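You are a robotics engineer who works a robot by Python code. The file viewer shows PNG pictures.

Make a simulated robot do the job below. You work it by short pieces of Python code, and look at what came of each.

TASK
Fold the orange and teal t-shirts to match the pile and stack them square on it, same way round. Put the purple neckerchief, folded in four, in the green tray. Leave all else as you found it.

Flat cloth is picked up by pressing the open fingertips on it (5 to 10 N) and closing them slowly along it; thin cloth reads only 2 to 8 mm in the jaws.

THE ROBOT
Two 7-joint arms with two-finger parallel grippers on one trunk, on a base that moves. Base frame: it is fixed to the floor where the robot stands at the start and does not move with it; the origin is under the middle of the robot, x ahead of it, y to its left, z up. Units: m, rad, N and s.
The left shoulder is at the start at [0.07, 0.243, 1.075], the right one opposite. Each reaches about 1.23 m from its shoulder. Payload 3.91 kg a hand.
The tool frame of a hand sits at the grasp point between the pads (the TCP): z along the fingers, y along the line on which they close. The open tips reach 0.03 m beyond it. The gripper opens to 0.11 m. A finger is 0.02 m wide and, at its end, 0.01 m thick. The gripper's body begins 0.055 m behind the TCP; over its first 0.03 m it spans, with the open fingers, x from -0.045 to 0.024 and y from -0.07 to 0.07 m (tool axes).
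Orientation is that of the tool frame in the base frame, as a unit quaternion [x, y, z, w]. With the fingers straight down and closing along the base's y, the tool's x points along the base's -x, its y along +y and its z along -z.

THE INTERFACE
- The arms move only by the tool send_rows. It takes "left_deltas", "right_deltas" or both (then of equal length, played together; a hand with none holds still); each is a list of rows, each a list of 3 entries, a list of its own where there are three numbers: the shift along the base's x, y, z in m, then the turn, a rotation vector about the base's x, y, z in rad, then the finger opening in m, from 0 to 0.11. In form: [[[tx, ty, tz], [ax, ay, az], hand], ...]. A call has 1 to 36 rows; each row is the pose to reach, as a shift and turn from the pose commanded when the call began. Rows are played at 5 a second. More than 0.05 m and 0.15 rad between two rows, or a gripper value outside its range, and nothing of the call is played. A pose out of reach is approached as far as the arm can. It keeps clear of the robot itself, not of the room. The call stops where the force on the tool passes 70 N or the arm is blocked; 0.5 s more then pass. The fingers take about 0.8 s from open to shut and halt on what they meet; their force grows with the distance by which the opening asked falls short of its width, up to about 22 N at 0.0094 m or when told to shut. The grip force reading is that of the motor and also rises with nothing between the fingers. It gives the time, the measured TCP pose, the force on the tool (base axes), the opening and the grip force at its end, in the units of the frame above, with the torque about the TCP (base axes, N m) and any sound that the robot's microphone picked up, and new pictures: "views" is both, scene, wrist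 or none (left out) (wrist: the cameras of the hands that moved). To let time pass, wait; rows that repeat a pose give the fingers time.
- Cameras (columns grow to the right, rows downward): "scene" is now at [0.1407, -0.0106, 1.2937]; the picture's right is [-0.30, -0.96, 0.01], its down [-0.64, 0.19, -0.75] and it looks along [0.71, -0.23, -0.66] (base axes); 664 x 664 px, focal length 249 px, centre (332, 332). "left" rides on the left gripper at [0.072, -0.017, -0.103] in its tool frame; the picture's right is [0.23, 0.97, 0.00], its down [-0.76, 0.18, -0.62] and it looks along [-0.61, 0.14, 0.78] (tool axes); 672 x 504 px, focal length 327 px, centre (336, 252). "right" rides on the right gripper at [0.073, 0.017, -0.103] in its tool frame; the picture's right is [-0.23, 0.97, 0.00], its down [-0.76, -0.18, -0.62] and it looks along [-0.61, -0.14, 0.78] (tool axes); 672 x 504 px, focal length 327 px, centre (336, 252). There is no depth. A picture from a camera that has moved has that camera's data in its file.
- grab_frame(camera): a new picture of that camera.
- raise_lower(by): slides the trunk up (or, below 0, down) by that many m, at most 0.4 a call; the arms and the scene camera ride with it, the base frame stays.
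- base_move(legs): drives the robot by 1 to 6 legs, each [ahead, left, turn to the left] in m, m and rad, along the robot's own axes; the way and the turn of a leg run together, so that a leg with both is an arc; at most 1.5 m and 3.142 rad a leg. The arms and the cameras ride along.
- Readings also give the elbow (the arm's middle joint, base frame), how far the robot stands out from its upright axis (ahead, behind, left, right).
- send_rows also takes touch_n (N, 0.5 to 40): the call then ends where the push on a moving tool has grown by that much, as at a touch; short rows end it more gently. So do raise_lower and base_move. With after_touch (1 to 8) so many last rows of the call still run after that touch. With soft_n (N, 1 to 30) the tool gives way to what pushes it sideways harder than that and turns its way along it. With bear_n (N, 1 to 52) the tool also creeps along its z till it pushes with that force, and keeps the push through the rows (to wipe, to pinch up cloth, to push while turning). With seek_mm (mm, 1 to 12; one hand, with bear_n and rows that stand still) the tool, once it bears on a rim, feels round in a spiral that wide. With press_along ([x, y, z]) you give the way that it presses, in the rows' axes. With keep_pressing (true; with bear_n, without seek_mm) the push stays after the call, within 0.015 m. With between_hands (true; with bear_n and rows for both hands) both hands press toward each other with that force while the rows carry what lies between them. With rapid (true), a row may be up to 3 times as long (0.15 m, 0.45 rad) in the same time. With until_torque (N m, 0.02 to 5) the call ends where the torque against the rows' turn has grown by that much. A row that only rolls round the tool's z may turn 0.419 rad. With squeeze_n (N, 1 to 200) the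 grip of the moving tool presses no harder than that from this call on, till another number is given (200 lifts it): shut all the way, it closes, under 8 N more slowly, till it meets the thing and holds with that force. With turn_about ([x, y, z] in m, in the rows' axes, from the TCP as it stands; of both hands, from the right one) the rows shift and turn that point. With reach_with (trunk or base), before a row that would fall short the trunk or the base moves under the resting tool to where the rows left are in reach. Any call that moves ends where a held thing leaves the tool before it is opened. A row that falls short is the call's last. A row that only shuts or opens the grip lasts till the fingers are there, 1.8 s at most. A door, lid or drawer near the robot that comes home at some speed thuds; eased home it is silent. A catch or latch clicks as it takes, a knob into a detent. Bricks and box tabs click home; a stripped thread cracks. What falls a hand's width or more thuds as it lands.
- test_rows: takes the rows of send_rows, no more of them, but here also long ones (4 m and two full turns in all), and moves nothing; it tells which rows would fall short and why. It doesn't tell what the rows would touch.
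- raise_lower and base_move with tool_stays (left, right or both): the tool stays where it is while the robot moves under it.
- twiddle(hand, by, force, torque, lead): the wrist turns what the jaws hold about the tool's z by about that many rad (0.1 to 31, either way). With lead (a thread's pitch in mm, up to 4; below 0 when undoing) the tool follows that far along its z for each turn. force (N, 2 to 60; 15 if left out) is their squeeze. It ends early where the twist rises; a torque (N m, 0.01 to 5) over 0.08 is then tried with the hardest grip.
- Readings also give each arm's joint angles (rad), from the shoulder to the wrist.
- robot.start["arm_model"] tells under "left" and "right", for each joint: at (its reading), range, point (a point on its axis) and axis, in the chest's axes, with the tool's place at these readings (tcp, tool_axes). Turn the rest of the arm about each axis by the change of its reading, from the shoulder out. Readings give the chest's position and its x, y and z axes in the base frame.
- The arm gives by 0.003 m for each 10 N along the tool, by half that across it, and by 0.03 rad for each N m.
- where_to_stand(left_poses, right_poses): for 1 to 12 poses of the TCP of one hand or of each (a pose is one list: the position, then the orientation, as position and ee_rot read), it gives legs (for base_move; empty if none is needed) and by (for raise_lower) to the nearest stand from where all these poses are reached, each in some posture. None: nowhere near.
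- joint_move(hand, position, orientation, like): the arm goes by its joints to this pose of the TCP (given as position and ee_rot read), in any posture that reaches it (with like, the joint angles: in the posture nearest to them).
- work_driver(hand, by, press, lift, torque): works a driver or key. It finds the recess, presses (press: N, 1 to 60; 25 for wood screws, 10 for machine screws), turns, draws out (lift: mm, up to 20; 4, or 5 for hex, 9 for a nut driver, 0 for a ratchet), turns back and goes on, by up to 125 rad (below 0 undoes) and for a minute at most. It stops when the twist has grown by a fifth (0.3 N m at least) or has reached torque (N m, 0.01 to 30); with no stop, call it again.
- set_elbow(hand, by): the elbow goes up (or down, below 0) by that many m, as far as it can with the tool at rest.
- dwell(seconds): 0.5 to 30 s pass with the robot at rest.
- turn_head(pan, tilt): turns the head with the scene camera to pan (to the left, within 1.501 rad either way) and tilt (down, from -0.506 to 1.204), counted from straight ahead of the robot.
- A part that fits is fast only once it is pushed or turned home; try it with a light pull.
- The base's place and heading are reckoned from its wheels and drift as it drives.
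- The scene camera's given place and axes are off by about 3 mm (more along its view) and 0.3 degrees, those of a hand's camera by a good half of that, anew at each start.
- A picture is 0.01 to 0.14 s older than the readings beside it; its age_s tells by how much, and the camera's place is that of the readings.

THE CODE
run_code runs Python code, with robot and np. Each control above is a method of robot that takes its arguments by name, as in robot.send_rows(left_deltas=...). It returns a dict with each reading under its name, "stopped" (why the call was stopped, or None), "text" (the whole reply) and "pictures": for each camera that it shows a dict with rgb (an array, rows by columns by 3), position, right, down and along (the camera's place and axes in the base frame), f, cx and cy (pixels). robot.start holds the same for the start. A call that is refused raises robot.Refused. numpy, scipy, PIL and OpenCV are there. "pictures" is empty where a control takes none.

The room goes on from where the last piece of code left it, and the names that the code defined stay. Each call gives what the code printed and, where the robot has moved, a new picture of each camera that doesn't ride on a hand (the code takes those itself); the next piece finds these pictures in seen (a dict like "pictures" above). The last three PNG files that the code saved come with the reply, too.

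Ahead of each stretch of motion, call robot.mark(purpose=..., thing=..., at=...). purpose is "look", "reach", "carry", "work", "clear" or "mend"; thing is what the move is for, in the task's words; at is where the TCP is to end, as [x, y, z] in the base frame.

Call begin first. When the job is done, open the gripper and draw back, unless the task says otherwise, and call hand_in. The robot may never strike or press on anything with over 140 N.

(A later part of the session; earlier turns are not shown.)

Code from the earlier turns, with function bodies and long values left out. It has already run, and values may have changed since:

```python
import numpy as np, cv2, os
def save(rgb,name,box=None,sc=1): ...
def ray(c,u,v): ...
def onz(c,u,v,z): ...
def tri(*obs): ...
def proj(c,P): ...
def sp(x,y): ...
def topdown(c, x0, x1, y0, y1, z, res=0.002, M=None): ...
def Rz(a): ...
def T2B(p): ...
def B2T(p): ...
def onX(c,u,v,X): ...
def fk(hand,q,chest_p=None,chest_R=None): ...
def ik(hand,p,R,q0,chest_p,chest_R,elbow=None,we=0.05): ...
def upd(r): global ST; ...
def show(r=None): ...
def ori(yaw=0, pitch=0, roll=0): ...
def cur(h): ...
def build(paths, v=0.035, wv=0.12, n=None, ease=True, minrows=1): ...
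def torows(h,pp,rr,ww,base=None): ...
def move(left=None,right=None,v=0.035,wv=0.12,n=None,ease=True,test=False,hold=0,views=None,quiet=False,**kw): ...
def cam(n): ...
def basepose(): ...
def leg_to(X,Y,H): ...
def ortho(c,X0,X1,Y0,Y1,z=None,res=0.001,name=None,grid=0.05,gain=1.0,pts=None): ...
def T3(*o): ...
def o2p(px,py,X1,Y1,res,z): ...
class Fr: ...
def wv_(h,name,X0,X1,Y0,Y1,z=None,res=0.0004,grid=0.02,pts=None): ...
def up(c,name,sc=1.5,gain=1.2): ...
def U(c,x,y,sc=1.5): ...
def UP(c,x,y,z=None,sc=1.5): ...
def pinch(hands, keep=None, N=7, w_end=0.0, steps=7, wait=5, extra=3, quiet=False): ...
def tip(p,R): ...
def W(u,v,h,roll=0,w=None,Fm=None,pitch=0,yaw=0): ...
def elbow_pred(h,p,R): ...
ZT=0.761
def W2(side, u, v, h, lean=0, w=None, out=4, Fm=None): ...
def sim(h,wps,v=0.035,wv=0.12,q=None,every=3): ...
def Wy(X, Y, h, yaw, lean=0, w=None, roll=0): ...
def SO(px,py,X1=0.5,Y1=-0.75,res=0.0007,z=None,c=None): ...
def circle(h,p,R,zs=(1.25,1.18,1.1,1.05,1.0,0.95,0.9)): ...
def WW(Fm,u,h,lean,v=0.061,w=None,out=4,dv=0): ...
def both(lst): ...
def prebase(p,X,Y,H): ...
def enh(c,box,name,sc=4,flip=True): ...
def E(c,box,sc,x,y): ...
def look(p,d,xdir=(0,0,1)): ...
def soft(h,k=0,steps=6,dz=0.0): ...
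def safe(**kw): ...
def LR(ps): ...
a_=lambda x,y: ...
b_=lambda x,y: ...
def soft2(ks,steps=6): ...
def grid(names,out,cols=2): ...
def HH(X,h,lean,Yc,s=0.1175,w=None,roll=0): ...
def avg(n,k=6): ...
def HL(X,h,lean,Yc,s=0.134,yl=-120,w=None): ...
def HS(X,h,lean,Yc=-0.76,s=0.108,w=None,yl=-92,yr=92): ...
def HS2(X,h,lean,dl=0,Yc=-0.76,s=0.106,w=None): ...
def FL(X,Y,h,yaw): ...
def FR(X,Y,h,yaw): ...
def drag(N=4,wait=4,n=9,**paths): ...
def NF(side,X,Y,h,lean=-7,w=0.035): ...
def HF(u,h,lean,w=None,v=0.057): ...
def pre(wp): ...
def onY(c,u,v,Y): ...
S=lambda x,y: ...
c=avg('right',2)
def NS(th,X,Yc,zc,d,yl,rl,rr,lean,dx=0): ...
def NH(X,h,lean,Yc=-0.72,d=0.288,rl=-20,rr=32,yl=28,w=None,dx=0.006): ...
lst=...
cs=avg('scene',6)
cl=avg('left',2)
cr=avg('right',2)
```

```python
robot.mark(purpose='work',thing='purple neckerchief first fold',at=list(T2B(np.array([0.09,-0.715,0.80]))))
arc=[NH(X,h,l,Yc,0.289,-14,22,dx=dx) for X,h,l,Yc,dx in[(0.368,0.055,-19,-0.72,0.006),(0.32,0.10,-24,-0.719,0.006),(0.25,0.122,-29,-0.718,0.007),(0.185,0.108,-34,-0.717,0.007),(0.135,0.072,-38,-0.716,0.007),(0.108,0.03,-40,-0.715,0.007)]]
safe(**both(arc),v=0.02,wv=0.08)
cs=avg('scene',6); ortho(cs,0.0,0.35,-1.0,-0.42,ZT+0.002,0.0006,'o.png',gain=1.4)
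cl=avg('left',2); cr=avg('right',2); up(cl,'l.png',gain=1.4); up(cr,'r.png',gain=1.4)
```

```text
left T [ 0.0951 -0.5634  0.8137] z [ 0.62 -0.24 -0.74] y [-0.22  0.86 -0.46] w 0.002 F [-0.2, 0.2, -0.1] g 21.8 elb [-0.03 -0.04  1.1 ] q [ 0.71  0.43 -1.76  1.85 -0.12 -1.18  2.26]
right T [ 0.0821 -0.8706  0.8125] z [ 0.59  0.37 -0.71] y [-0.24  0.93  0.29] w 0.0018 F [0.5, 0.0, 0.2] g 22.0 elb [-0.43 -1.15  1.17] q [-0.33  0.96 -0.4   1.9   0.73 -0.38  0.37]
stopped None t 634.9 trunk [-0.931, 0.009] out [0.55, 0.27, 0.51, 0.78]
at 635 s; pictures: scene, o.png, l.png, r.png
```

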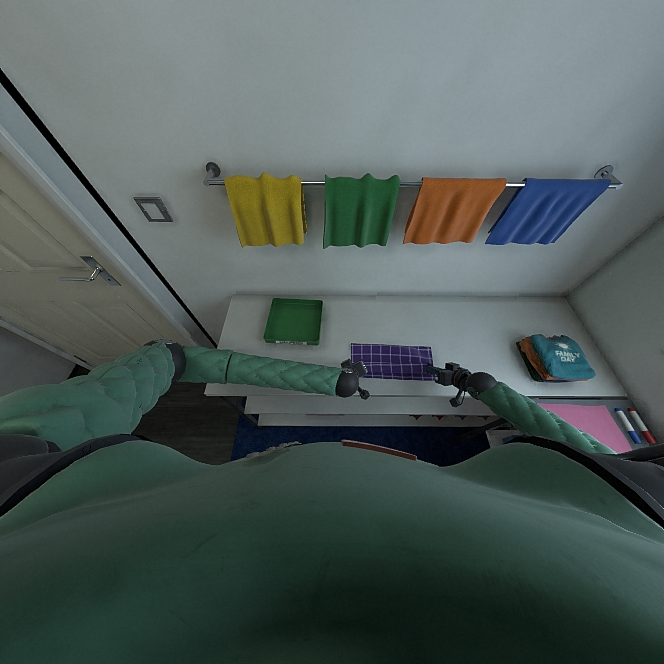

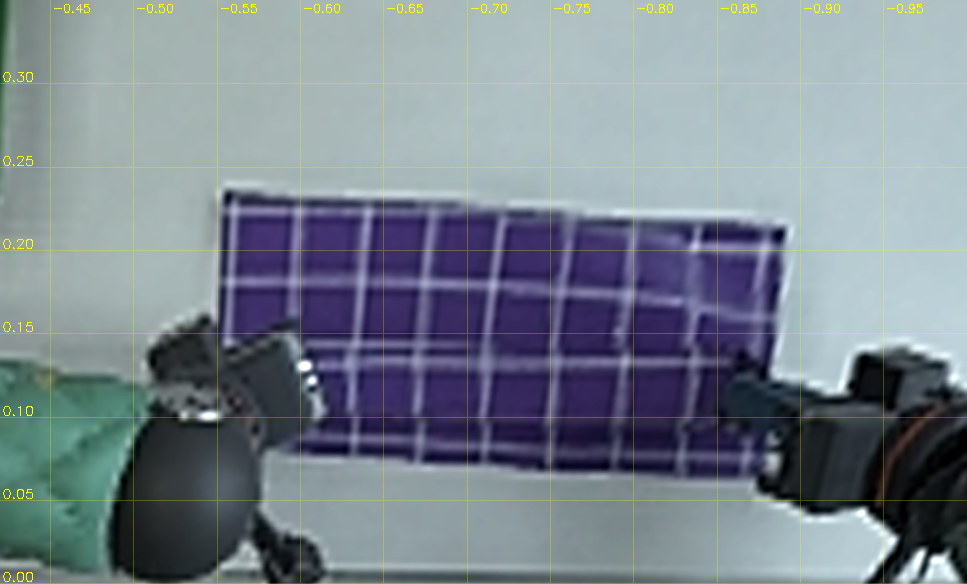

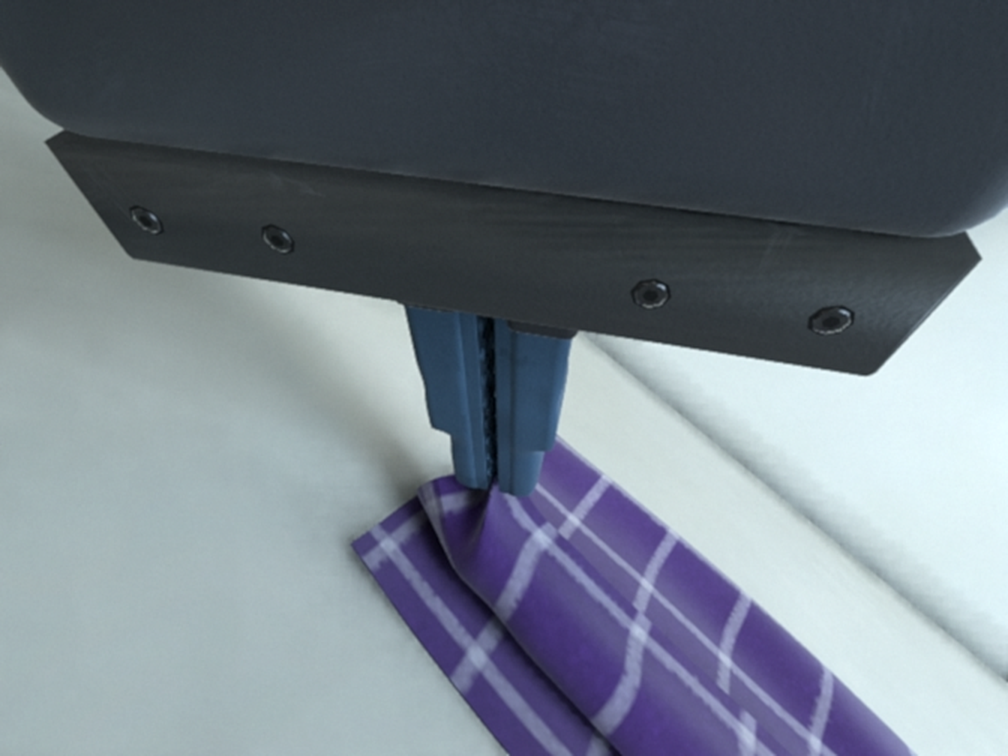

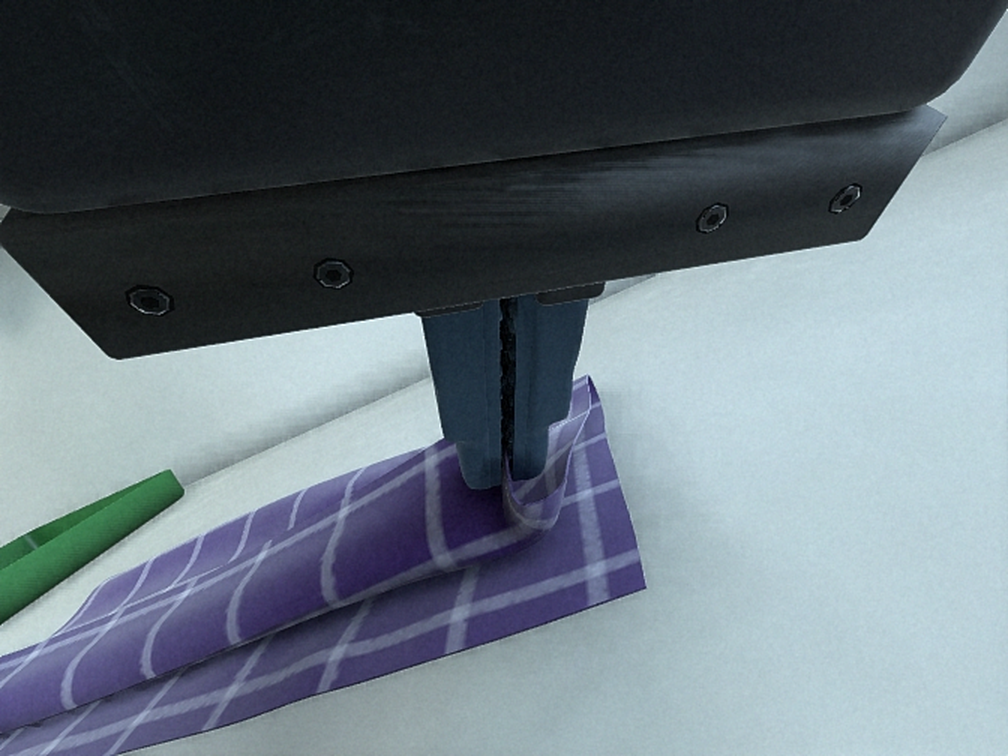

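```python
import inspect
show()
cl=avg('left',4); cr=avg('right',4); cs=avg('scene',6)
up(cl,'l.png'); up(cr,'r.png')
_=ortho(cs,-0.02,0.48,-1.02,-0.15,res=0.0008,name='o.png',gain=1.2)
```

```text
left T [ 0.0951 -0.5634  0.8137] z [ 0.62 -0.24 -0.74] y [-0.22  0.86 -0.46] w 0.002 F [-0.2, 0.2, -0.1] g 21.8 elb [-0.03 -0.04  1.1 ] q [ 0.71  0.43 -1.76  1.85 -0.12 -1.18  2.26]
right T [ 0.0821 -0.8706  0.8125] z [ 0.59  0.37 -0.71] y [-0.24  0.93  0.29] w 0.0018 F [0.5, 0.0, 0.2] g 22.0 elb [-0.43 -1.15  1.17] q [-0.33  0.96 -0.4   1.9   0.73 -0.38  0.37]
stopped None t 634.9 trunk [-0.931, 0.009] out [0.55, 0.27, 0.51, 0.78]
at 635 s; pictures: l.png, r.png, o.png
```

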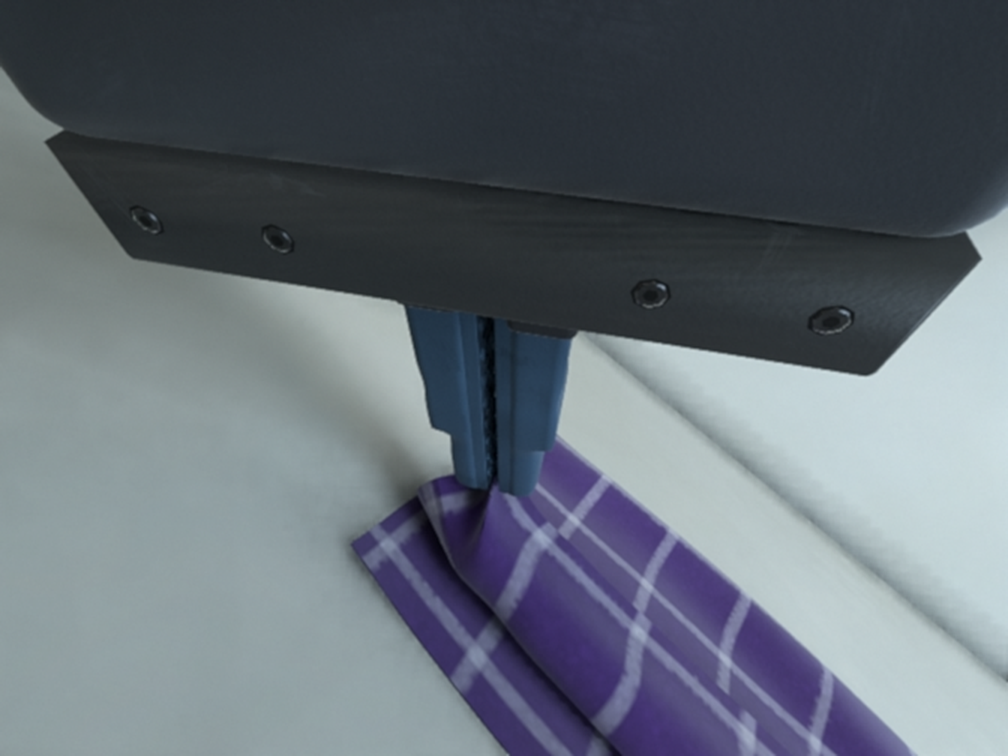

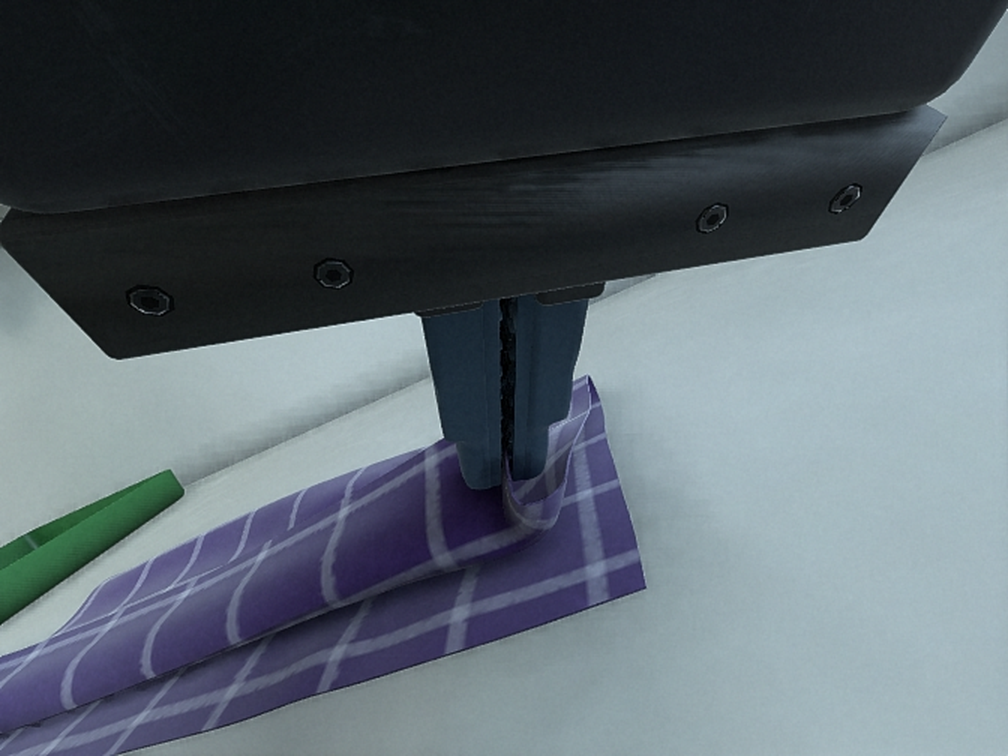

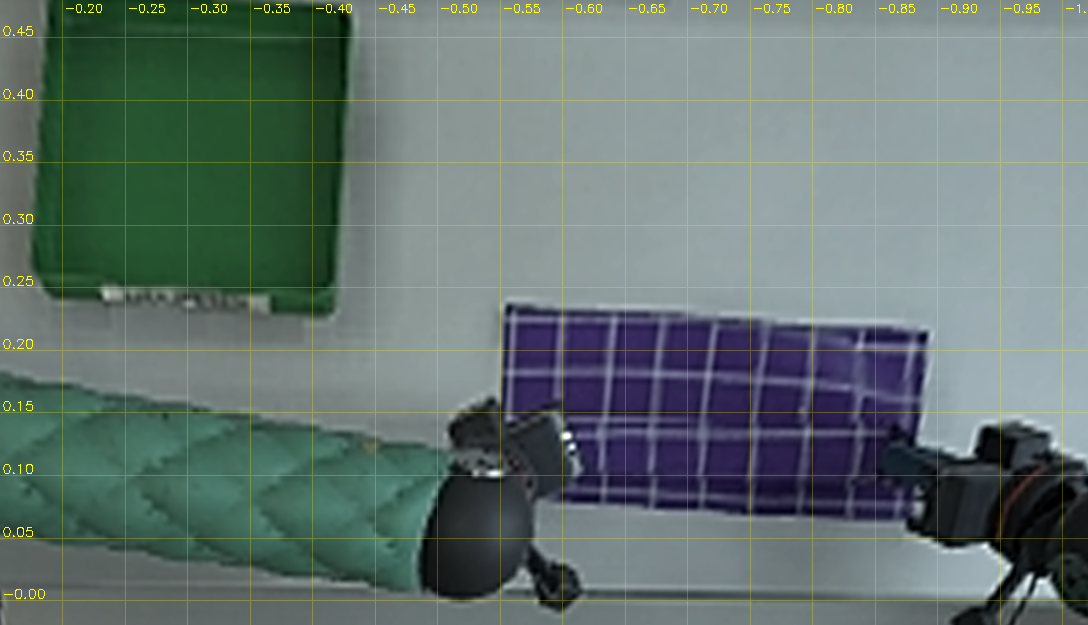

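```python
enh(cl,(220,270,620,504),'l.png',sc=3)
enh(cr,(0,230,450,504),'r.png',sc=2.6)
_=ortho(cr,0.02,0.30,-0.95,-0.6,res=0.0004,name='o.png',gain=1.6,z=ZT+0.001)
print(UP(cr,646,588),UP(cl,351,543),UP(cr,120,755),UP(cl,510,755))
```

```text
[ 0.0608 -0.8858  0.763 ] [ 0.0767 -0.5582  0.763 ] [ 0.067  -0.7215  0.763 ] [ 0.0688 -0.6189  0.763 ]
at 635 s; pictures: l.png, r.png, o.png
```

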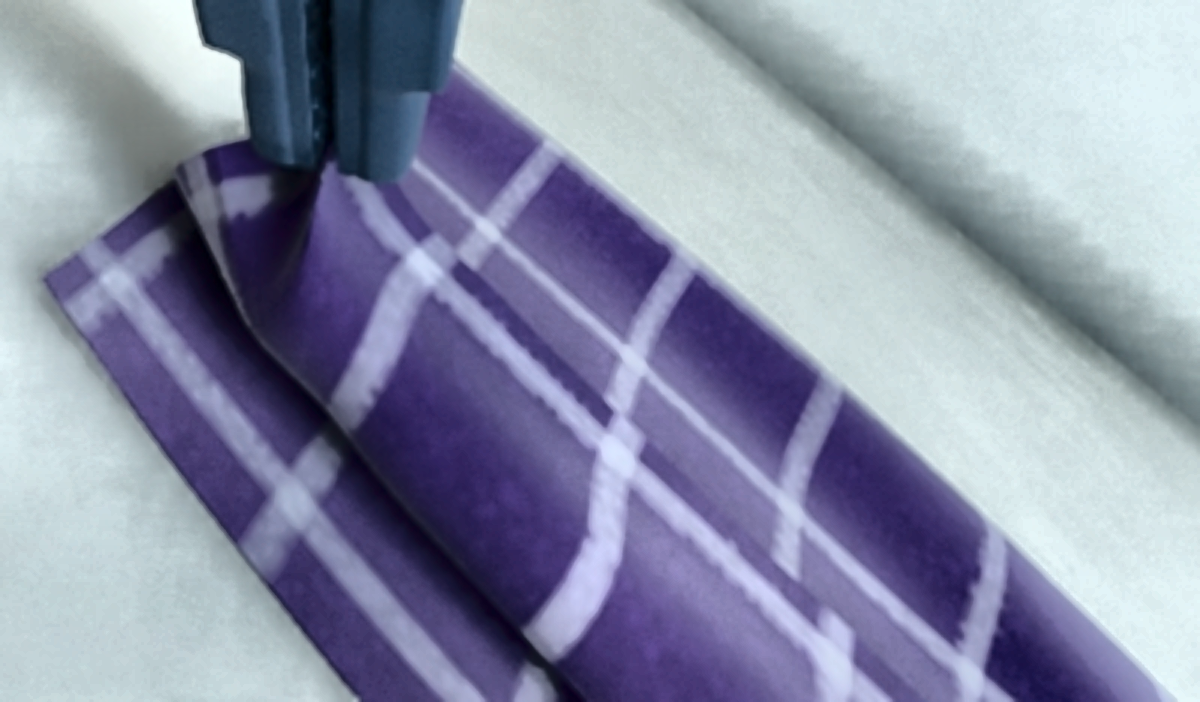

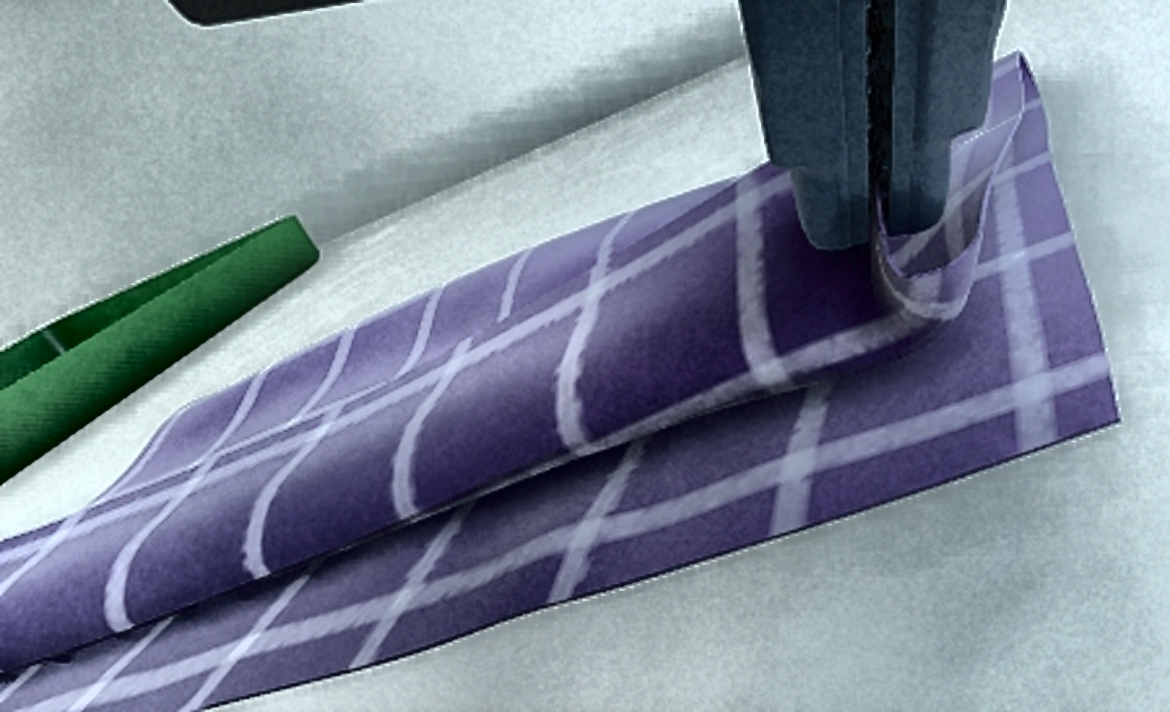

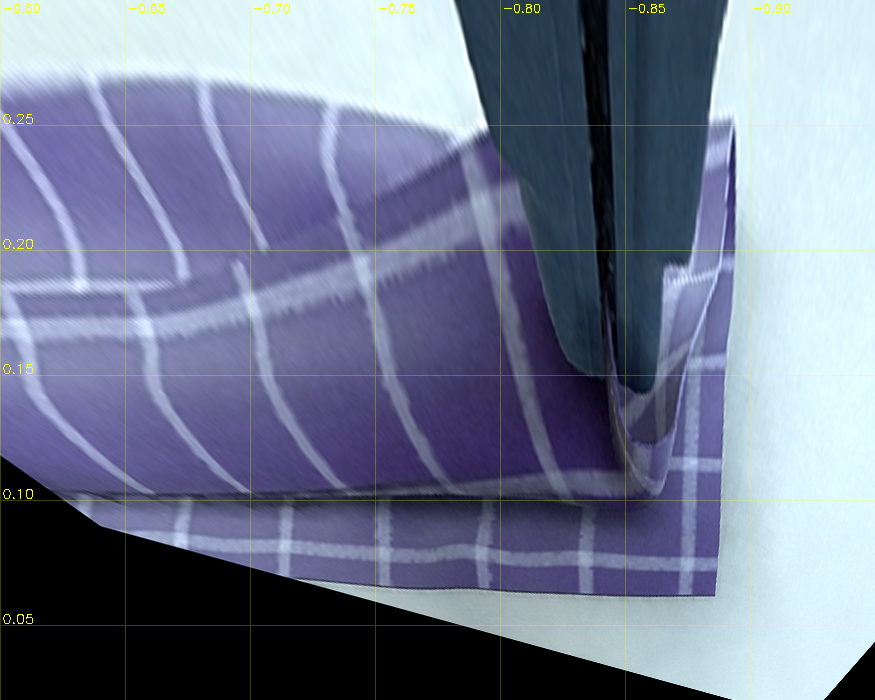

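```python
robot.mark(purpose='mend',thing='purple neckerchief',at=list(T2B(np.array([0.12,-0.565,0.81]))))
P=lambda X,h,lean=-40,dx=0.002: NH(X,h,lean,-0.716,0.289,-14,22,dx=dx)
r=safe(**both([P(0.135,0.075,dx=0.005),P(0.185,0.12),P(0.205,0.128)]),v=0.022)
cl=avg('left',3); cr=avg('right',3); cs=avg('scene',4)
up(cl,'l.png'); up(cr,'r.png')
_=ortho(cs,-0.02,0.48,-1.02,-0.15,res=0.0008,name='o.png',gain=1.2)
```

```text
left T [ 0.1886 -0.5635  0.911 ] z [ 0.62 -0.24 -0.74] y [-0.22  0.86 -0.46] w 0.002 F [-0.2, 0.1, -0.5] g 22.1 elb [ 0.03 -0.03  1.16] q [ 0.86  0.45 -1.68  1.9   0.09 -1.2   2.15]
right T [ 0.1856 -0.8711  0.9108] z [ 0.59  0.37 -0.71] y [-0.24  0.93  0.29] w 0.0018 F [0.1, 0.0, -0.1] g 21.9 elb [-0.36 -1.16  1.18] q [-0.12  1.01 -0.42  1.94  0.86 -0.56  0.38]
stopped None t 637.2 trunk [-0.931, 0.009] out [0.64, 0.27, 0.52, 0.8]
at 638 s; pictures: scene, l.png, r.png, o.png
```

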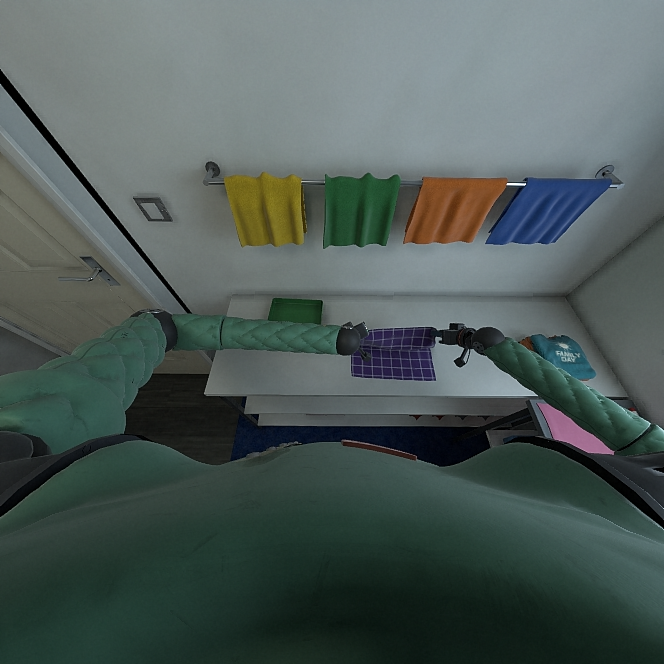

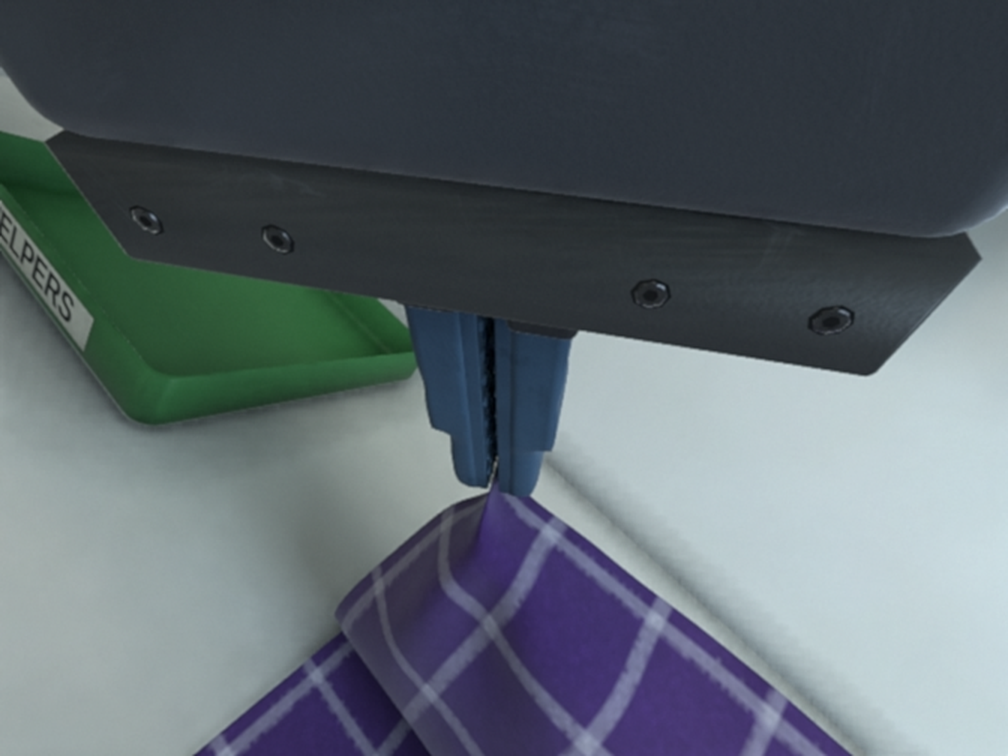

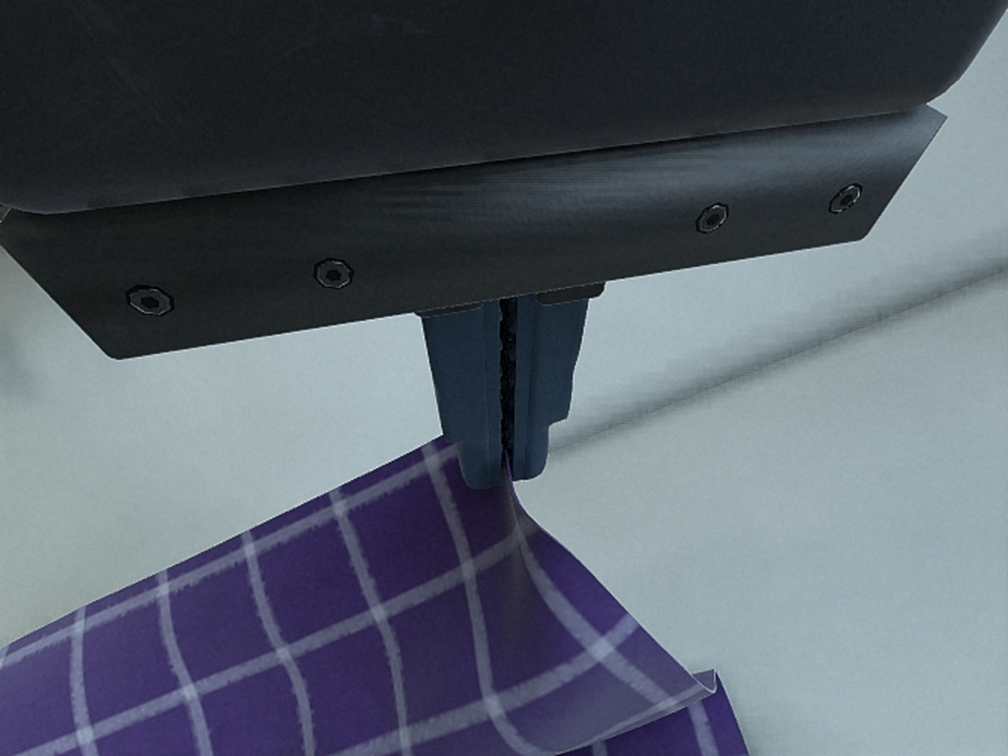

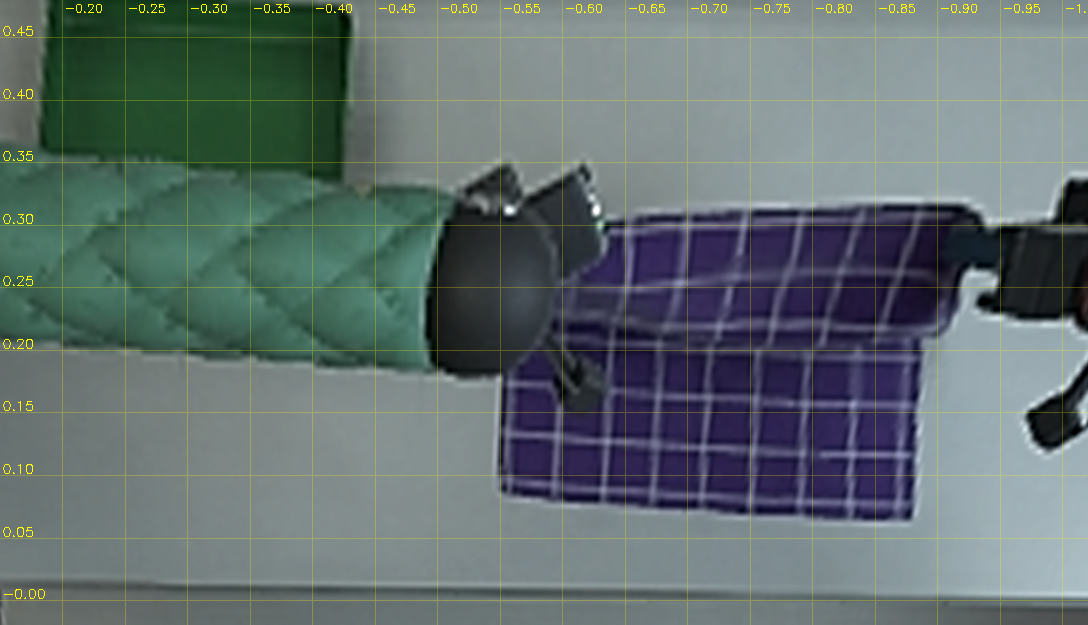

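```python
print(UP(cr,717,674,ZT+0.008))
r=safe(**both([P(0.24,0.15),P(0.272,0.16)]),v=0.02)
cl=avg('left',3); cr=avg('right',3); cs=avg('scene',4)
up(cl,'l.png'); up(cr,'r.png')
_=ortho(cs,-0.02,0.48,-1.02,-0.15,res=0.0008,name='o.png',gain=1.2)
```

```text
[ 0.2209 -0.8931  0.769 ]
left T [ 0.2559 -0.5645  0.9432] z [ 0.63 -0.25 -0.74] y [-0.22  0.86 -0.47] w 0.002 F [0.0, 0.1, -0.5] g 21.9 elb [ 0.05 -0.03  1.18] q [ 0.93  0.44 -1.63  1.84  0.19 -1.14  2.09]
right T [ 0.2521 -0.8725  0.9422] z [ 0.6   0.37 -0.71] y [-0.24  0.93  0.29] w 0.0018 F [0.8, 0.3, -0.2] g 21.9 elb [-0.31 -1.15  1.17] q [ 0.04  0.98 -0.45  1.88  0.93 -0.64  0.34]
stopped None t 639.2 trunk [-0.931, 0.009] out [0.71, 0.27, 0.51, 0.79]
at 640 s; pictures: scene, l.png, r.png, o.png
```

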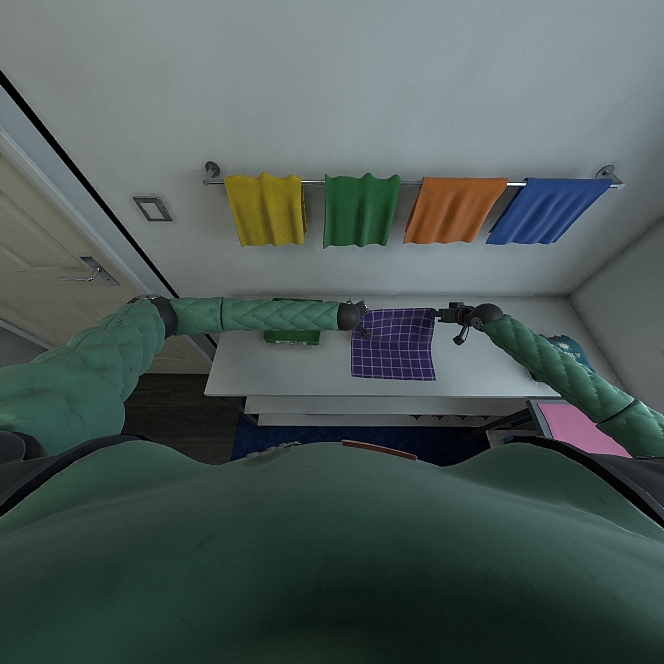

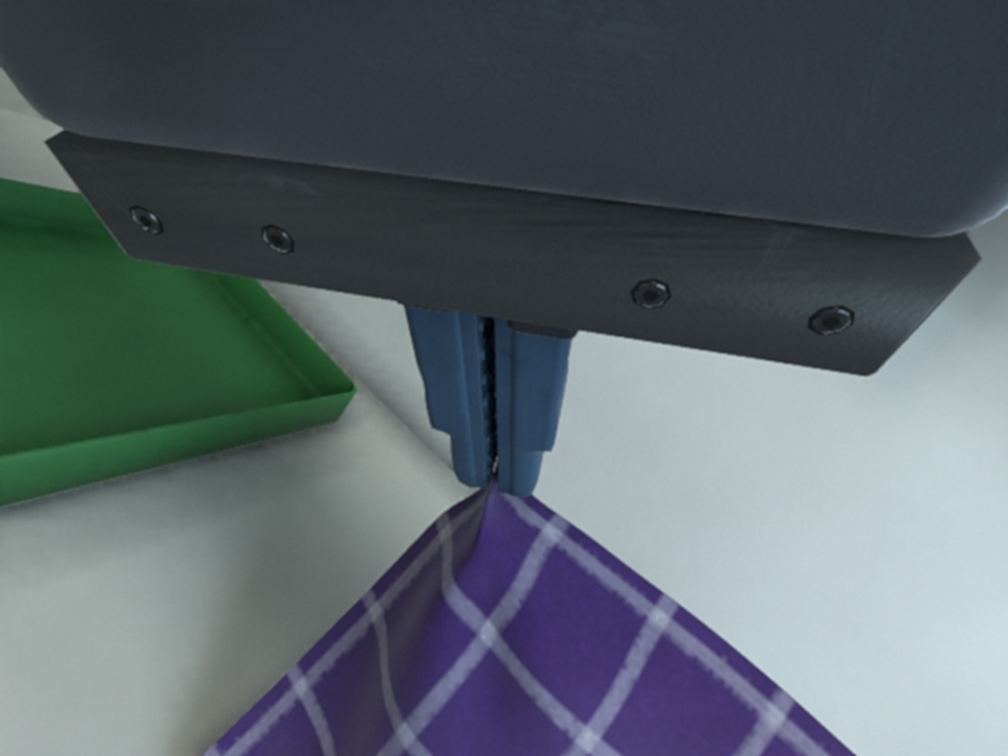

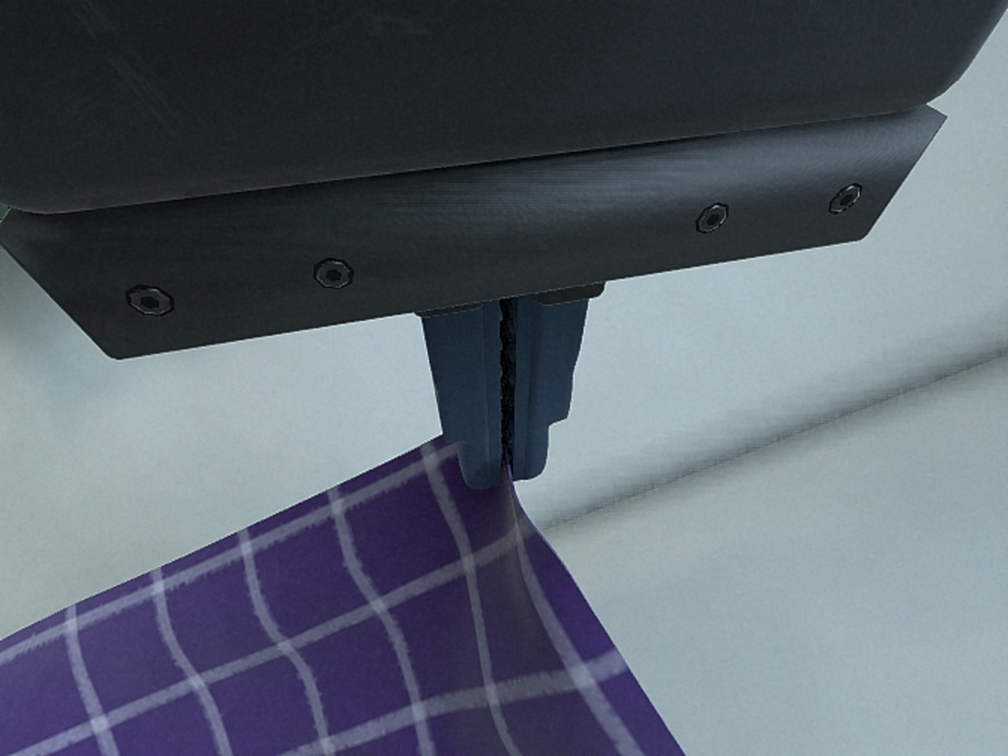

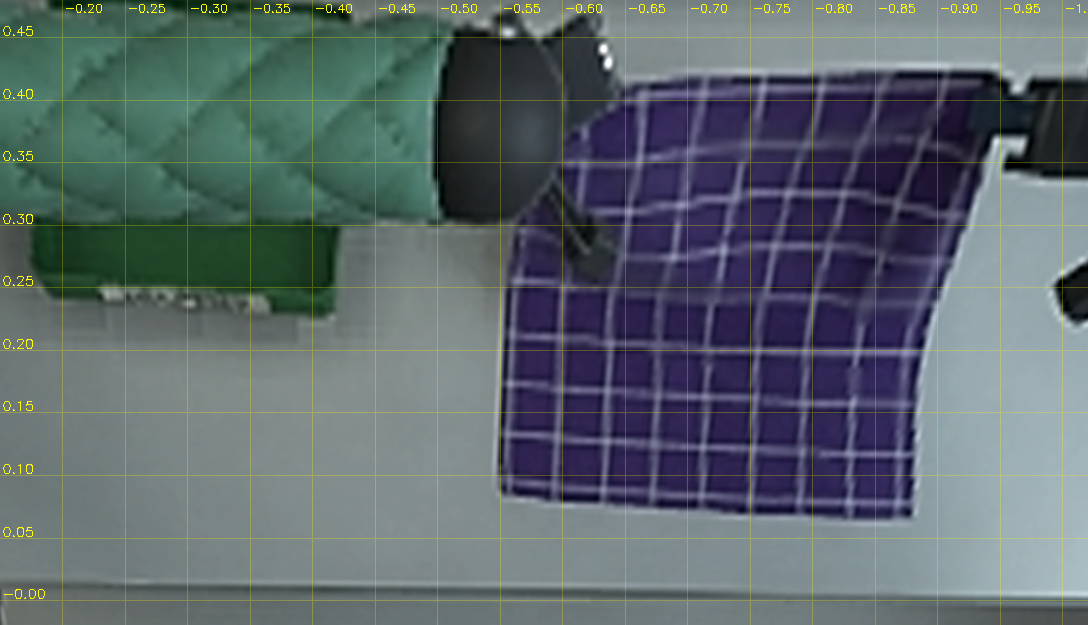

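```python
robot.mark(purpose='work',thing='purple neckerchief',at=list(T2B(np.array([0.125,-0.565,0.812]))))
r=safe(**both([P(0.272,0.143),P(0.235,0.128),P(0.19,0.09),P(0.152,0.048),P(0.14,0.03)]),v=0.02)
cl=avg('left',3); cr=avg('right',3); cs=avg('scene',6)
up(cl,'l.png'); up(cr,'r.png')
_=ortho(cs,-0.02,0.38,-1.0,-0.45,res=0.0005,name='o.png',gain=1.4)
```

```text
left T [ 0.1226 -0.5644  0.8127] z [ 0.62 -0.24 -0.75] y [-0.22  0.86 -0.47] w 0.002 F [-0.1, 0.1, -0.2] g 21.8 elb [-0.02 -0.04  1.1 ] q [ 0.73  0.43 -1.74  1.81 -0.09 -1.14  2.24]
right T [ 0.1205 -0.8711  0.8126] z [ 0.59  0.38 -0.71] y [-0.24  0.93  0.29] w 0.0018 F [0.1, -0.1, 0.0] g 21.8 elb [-0.4  -1.14  1.16] q [-0.23  0.96 -0.45  1.85  0.8  -0.4   0.32]
stopped None t 642.4 trunk [-0.931, 0.009] out [0.58, 0.27, 0.51, 0.78]
at 642 s; pictures: scene, l.png, r.png, o.png
```

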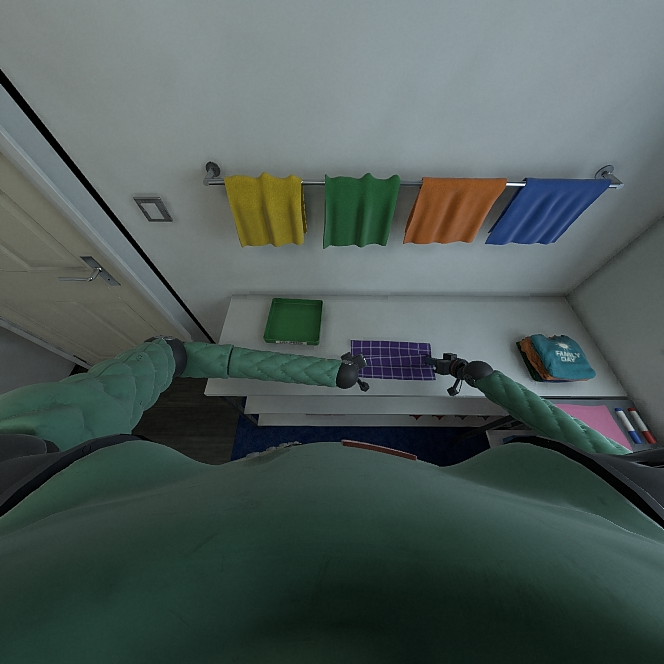

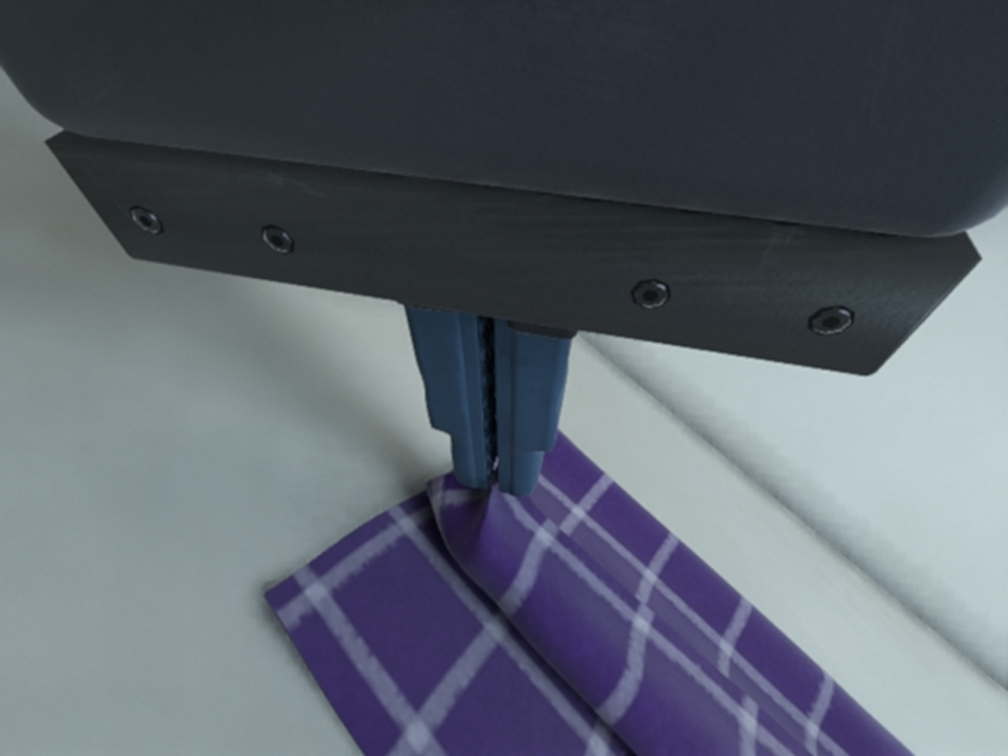

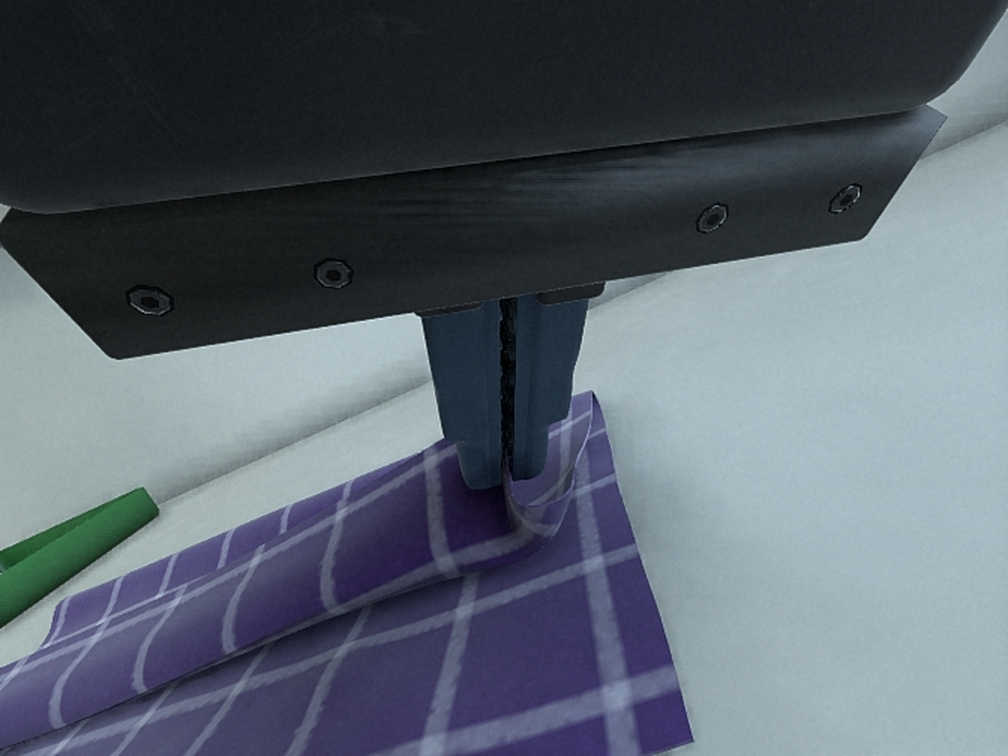

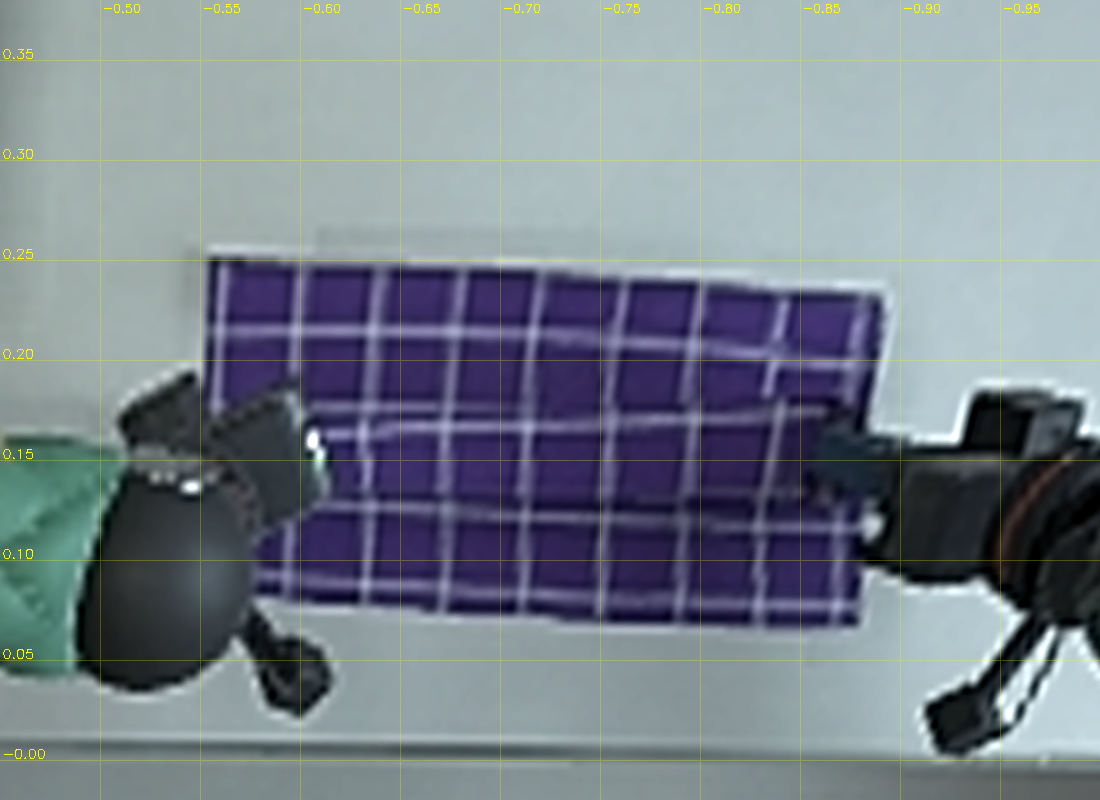

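```python
robot.mark(purpose='clear',thing='purple neckerchief',at=list(T2B(np.array([0.11,-0.565,0.815]))))
PW=lambda X,h,w,lean=-40,d=0.289: NH(X,h,lean,-0.716,d,-14,22,w=w,dx=0.002)
r=safe(**both([PW(0.135,0.03,0.004),PW(0.128,0.032,0.02)]),n=4,hold=1)
cl=avg('left',3); cr=avg('right',3); cs=avg('scene',6)
up(cl,'l.png'); up(cr,'r.png')
_=ortho(cs,-0.02,0.38,-1.0,-0.45,res=0.0005,name='o.png',gain=1.4)
```

```text
left T [ 0.1113 -0.5635  0.8159] z [ 0.62 -0.24 -0.74] y [-0.23  0.85 -0.47] w 0.0198 F [-0.1, 0.2, -0.5] g 0.1 elb [-0.02 -0.04  1.1 ] q [ 0.72  0.43 -1.74  1.83 -0.1  -1.17  2.25]
right T [ 0.1078 -0.8719  0.8138] z [ 0.59  0.38 -0.71] y [-0.25  0.93  0.29] w 0.0202 F [0.2, 0.2, -0.3] g 0.1 elb [-0.41 -1.15  1.17] q [-0.26  0.97 -0.44  1.87  0.78 -0.39  0.33]
stopped None t 643.6 trunk [-0.931, 0.009] out [0.57, 0.27, 0.51, 0.78]
at 644 s; pictures: scene, l.png, r.png, o.png
```

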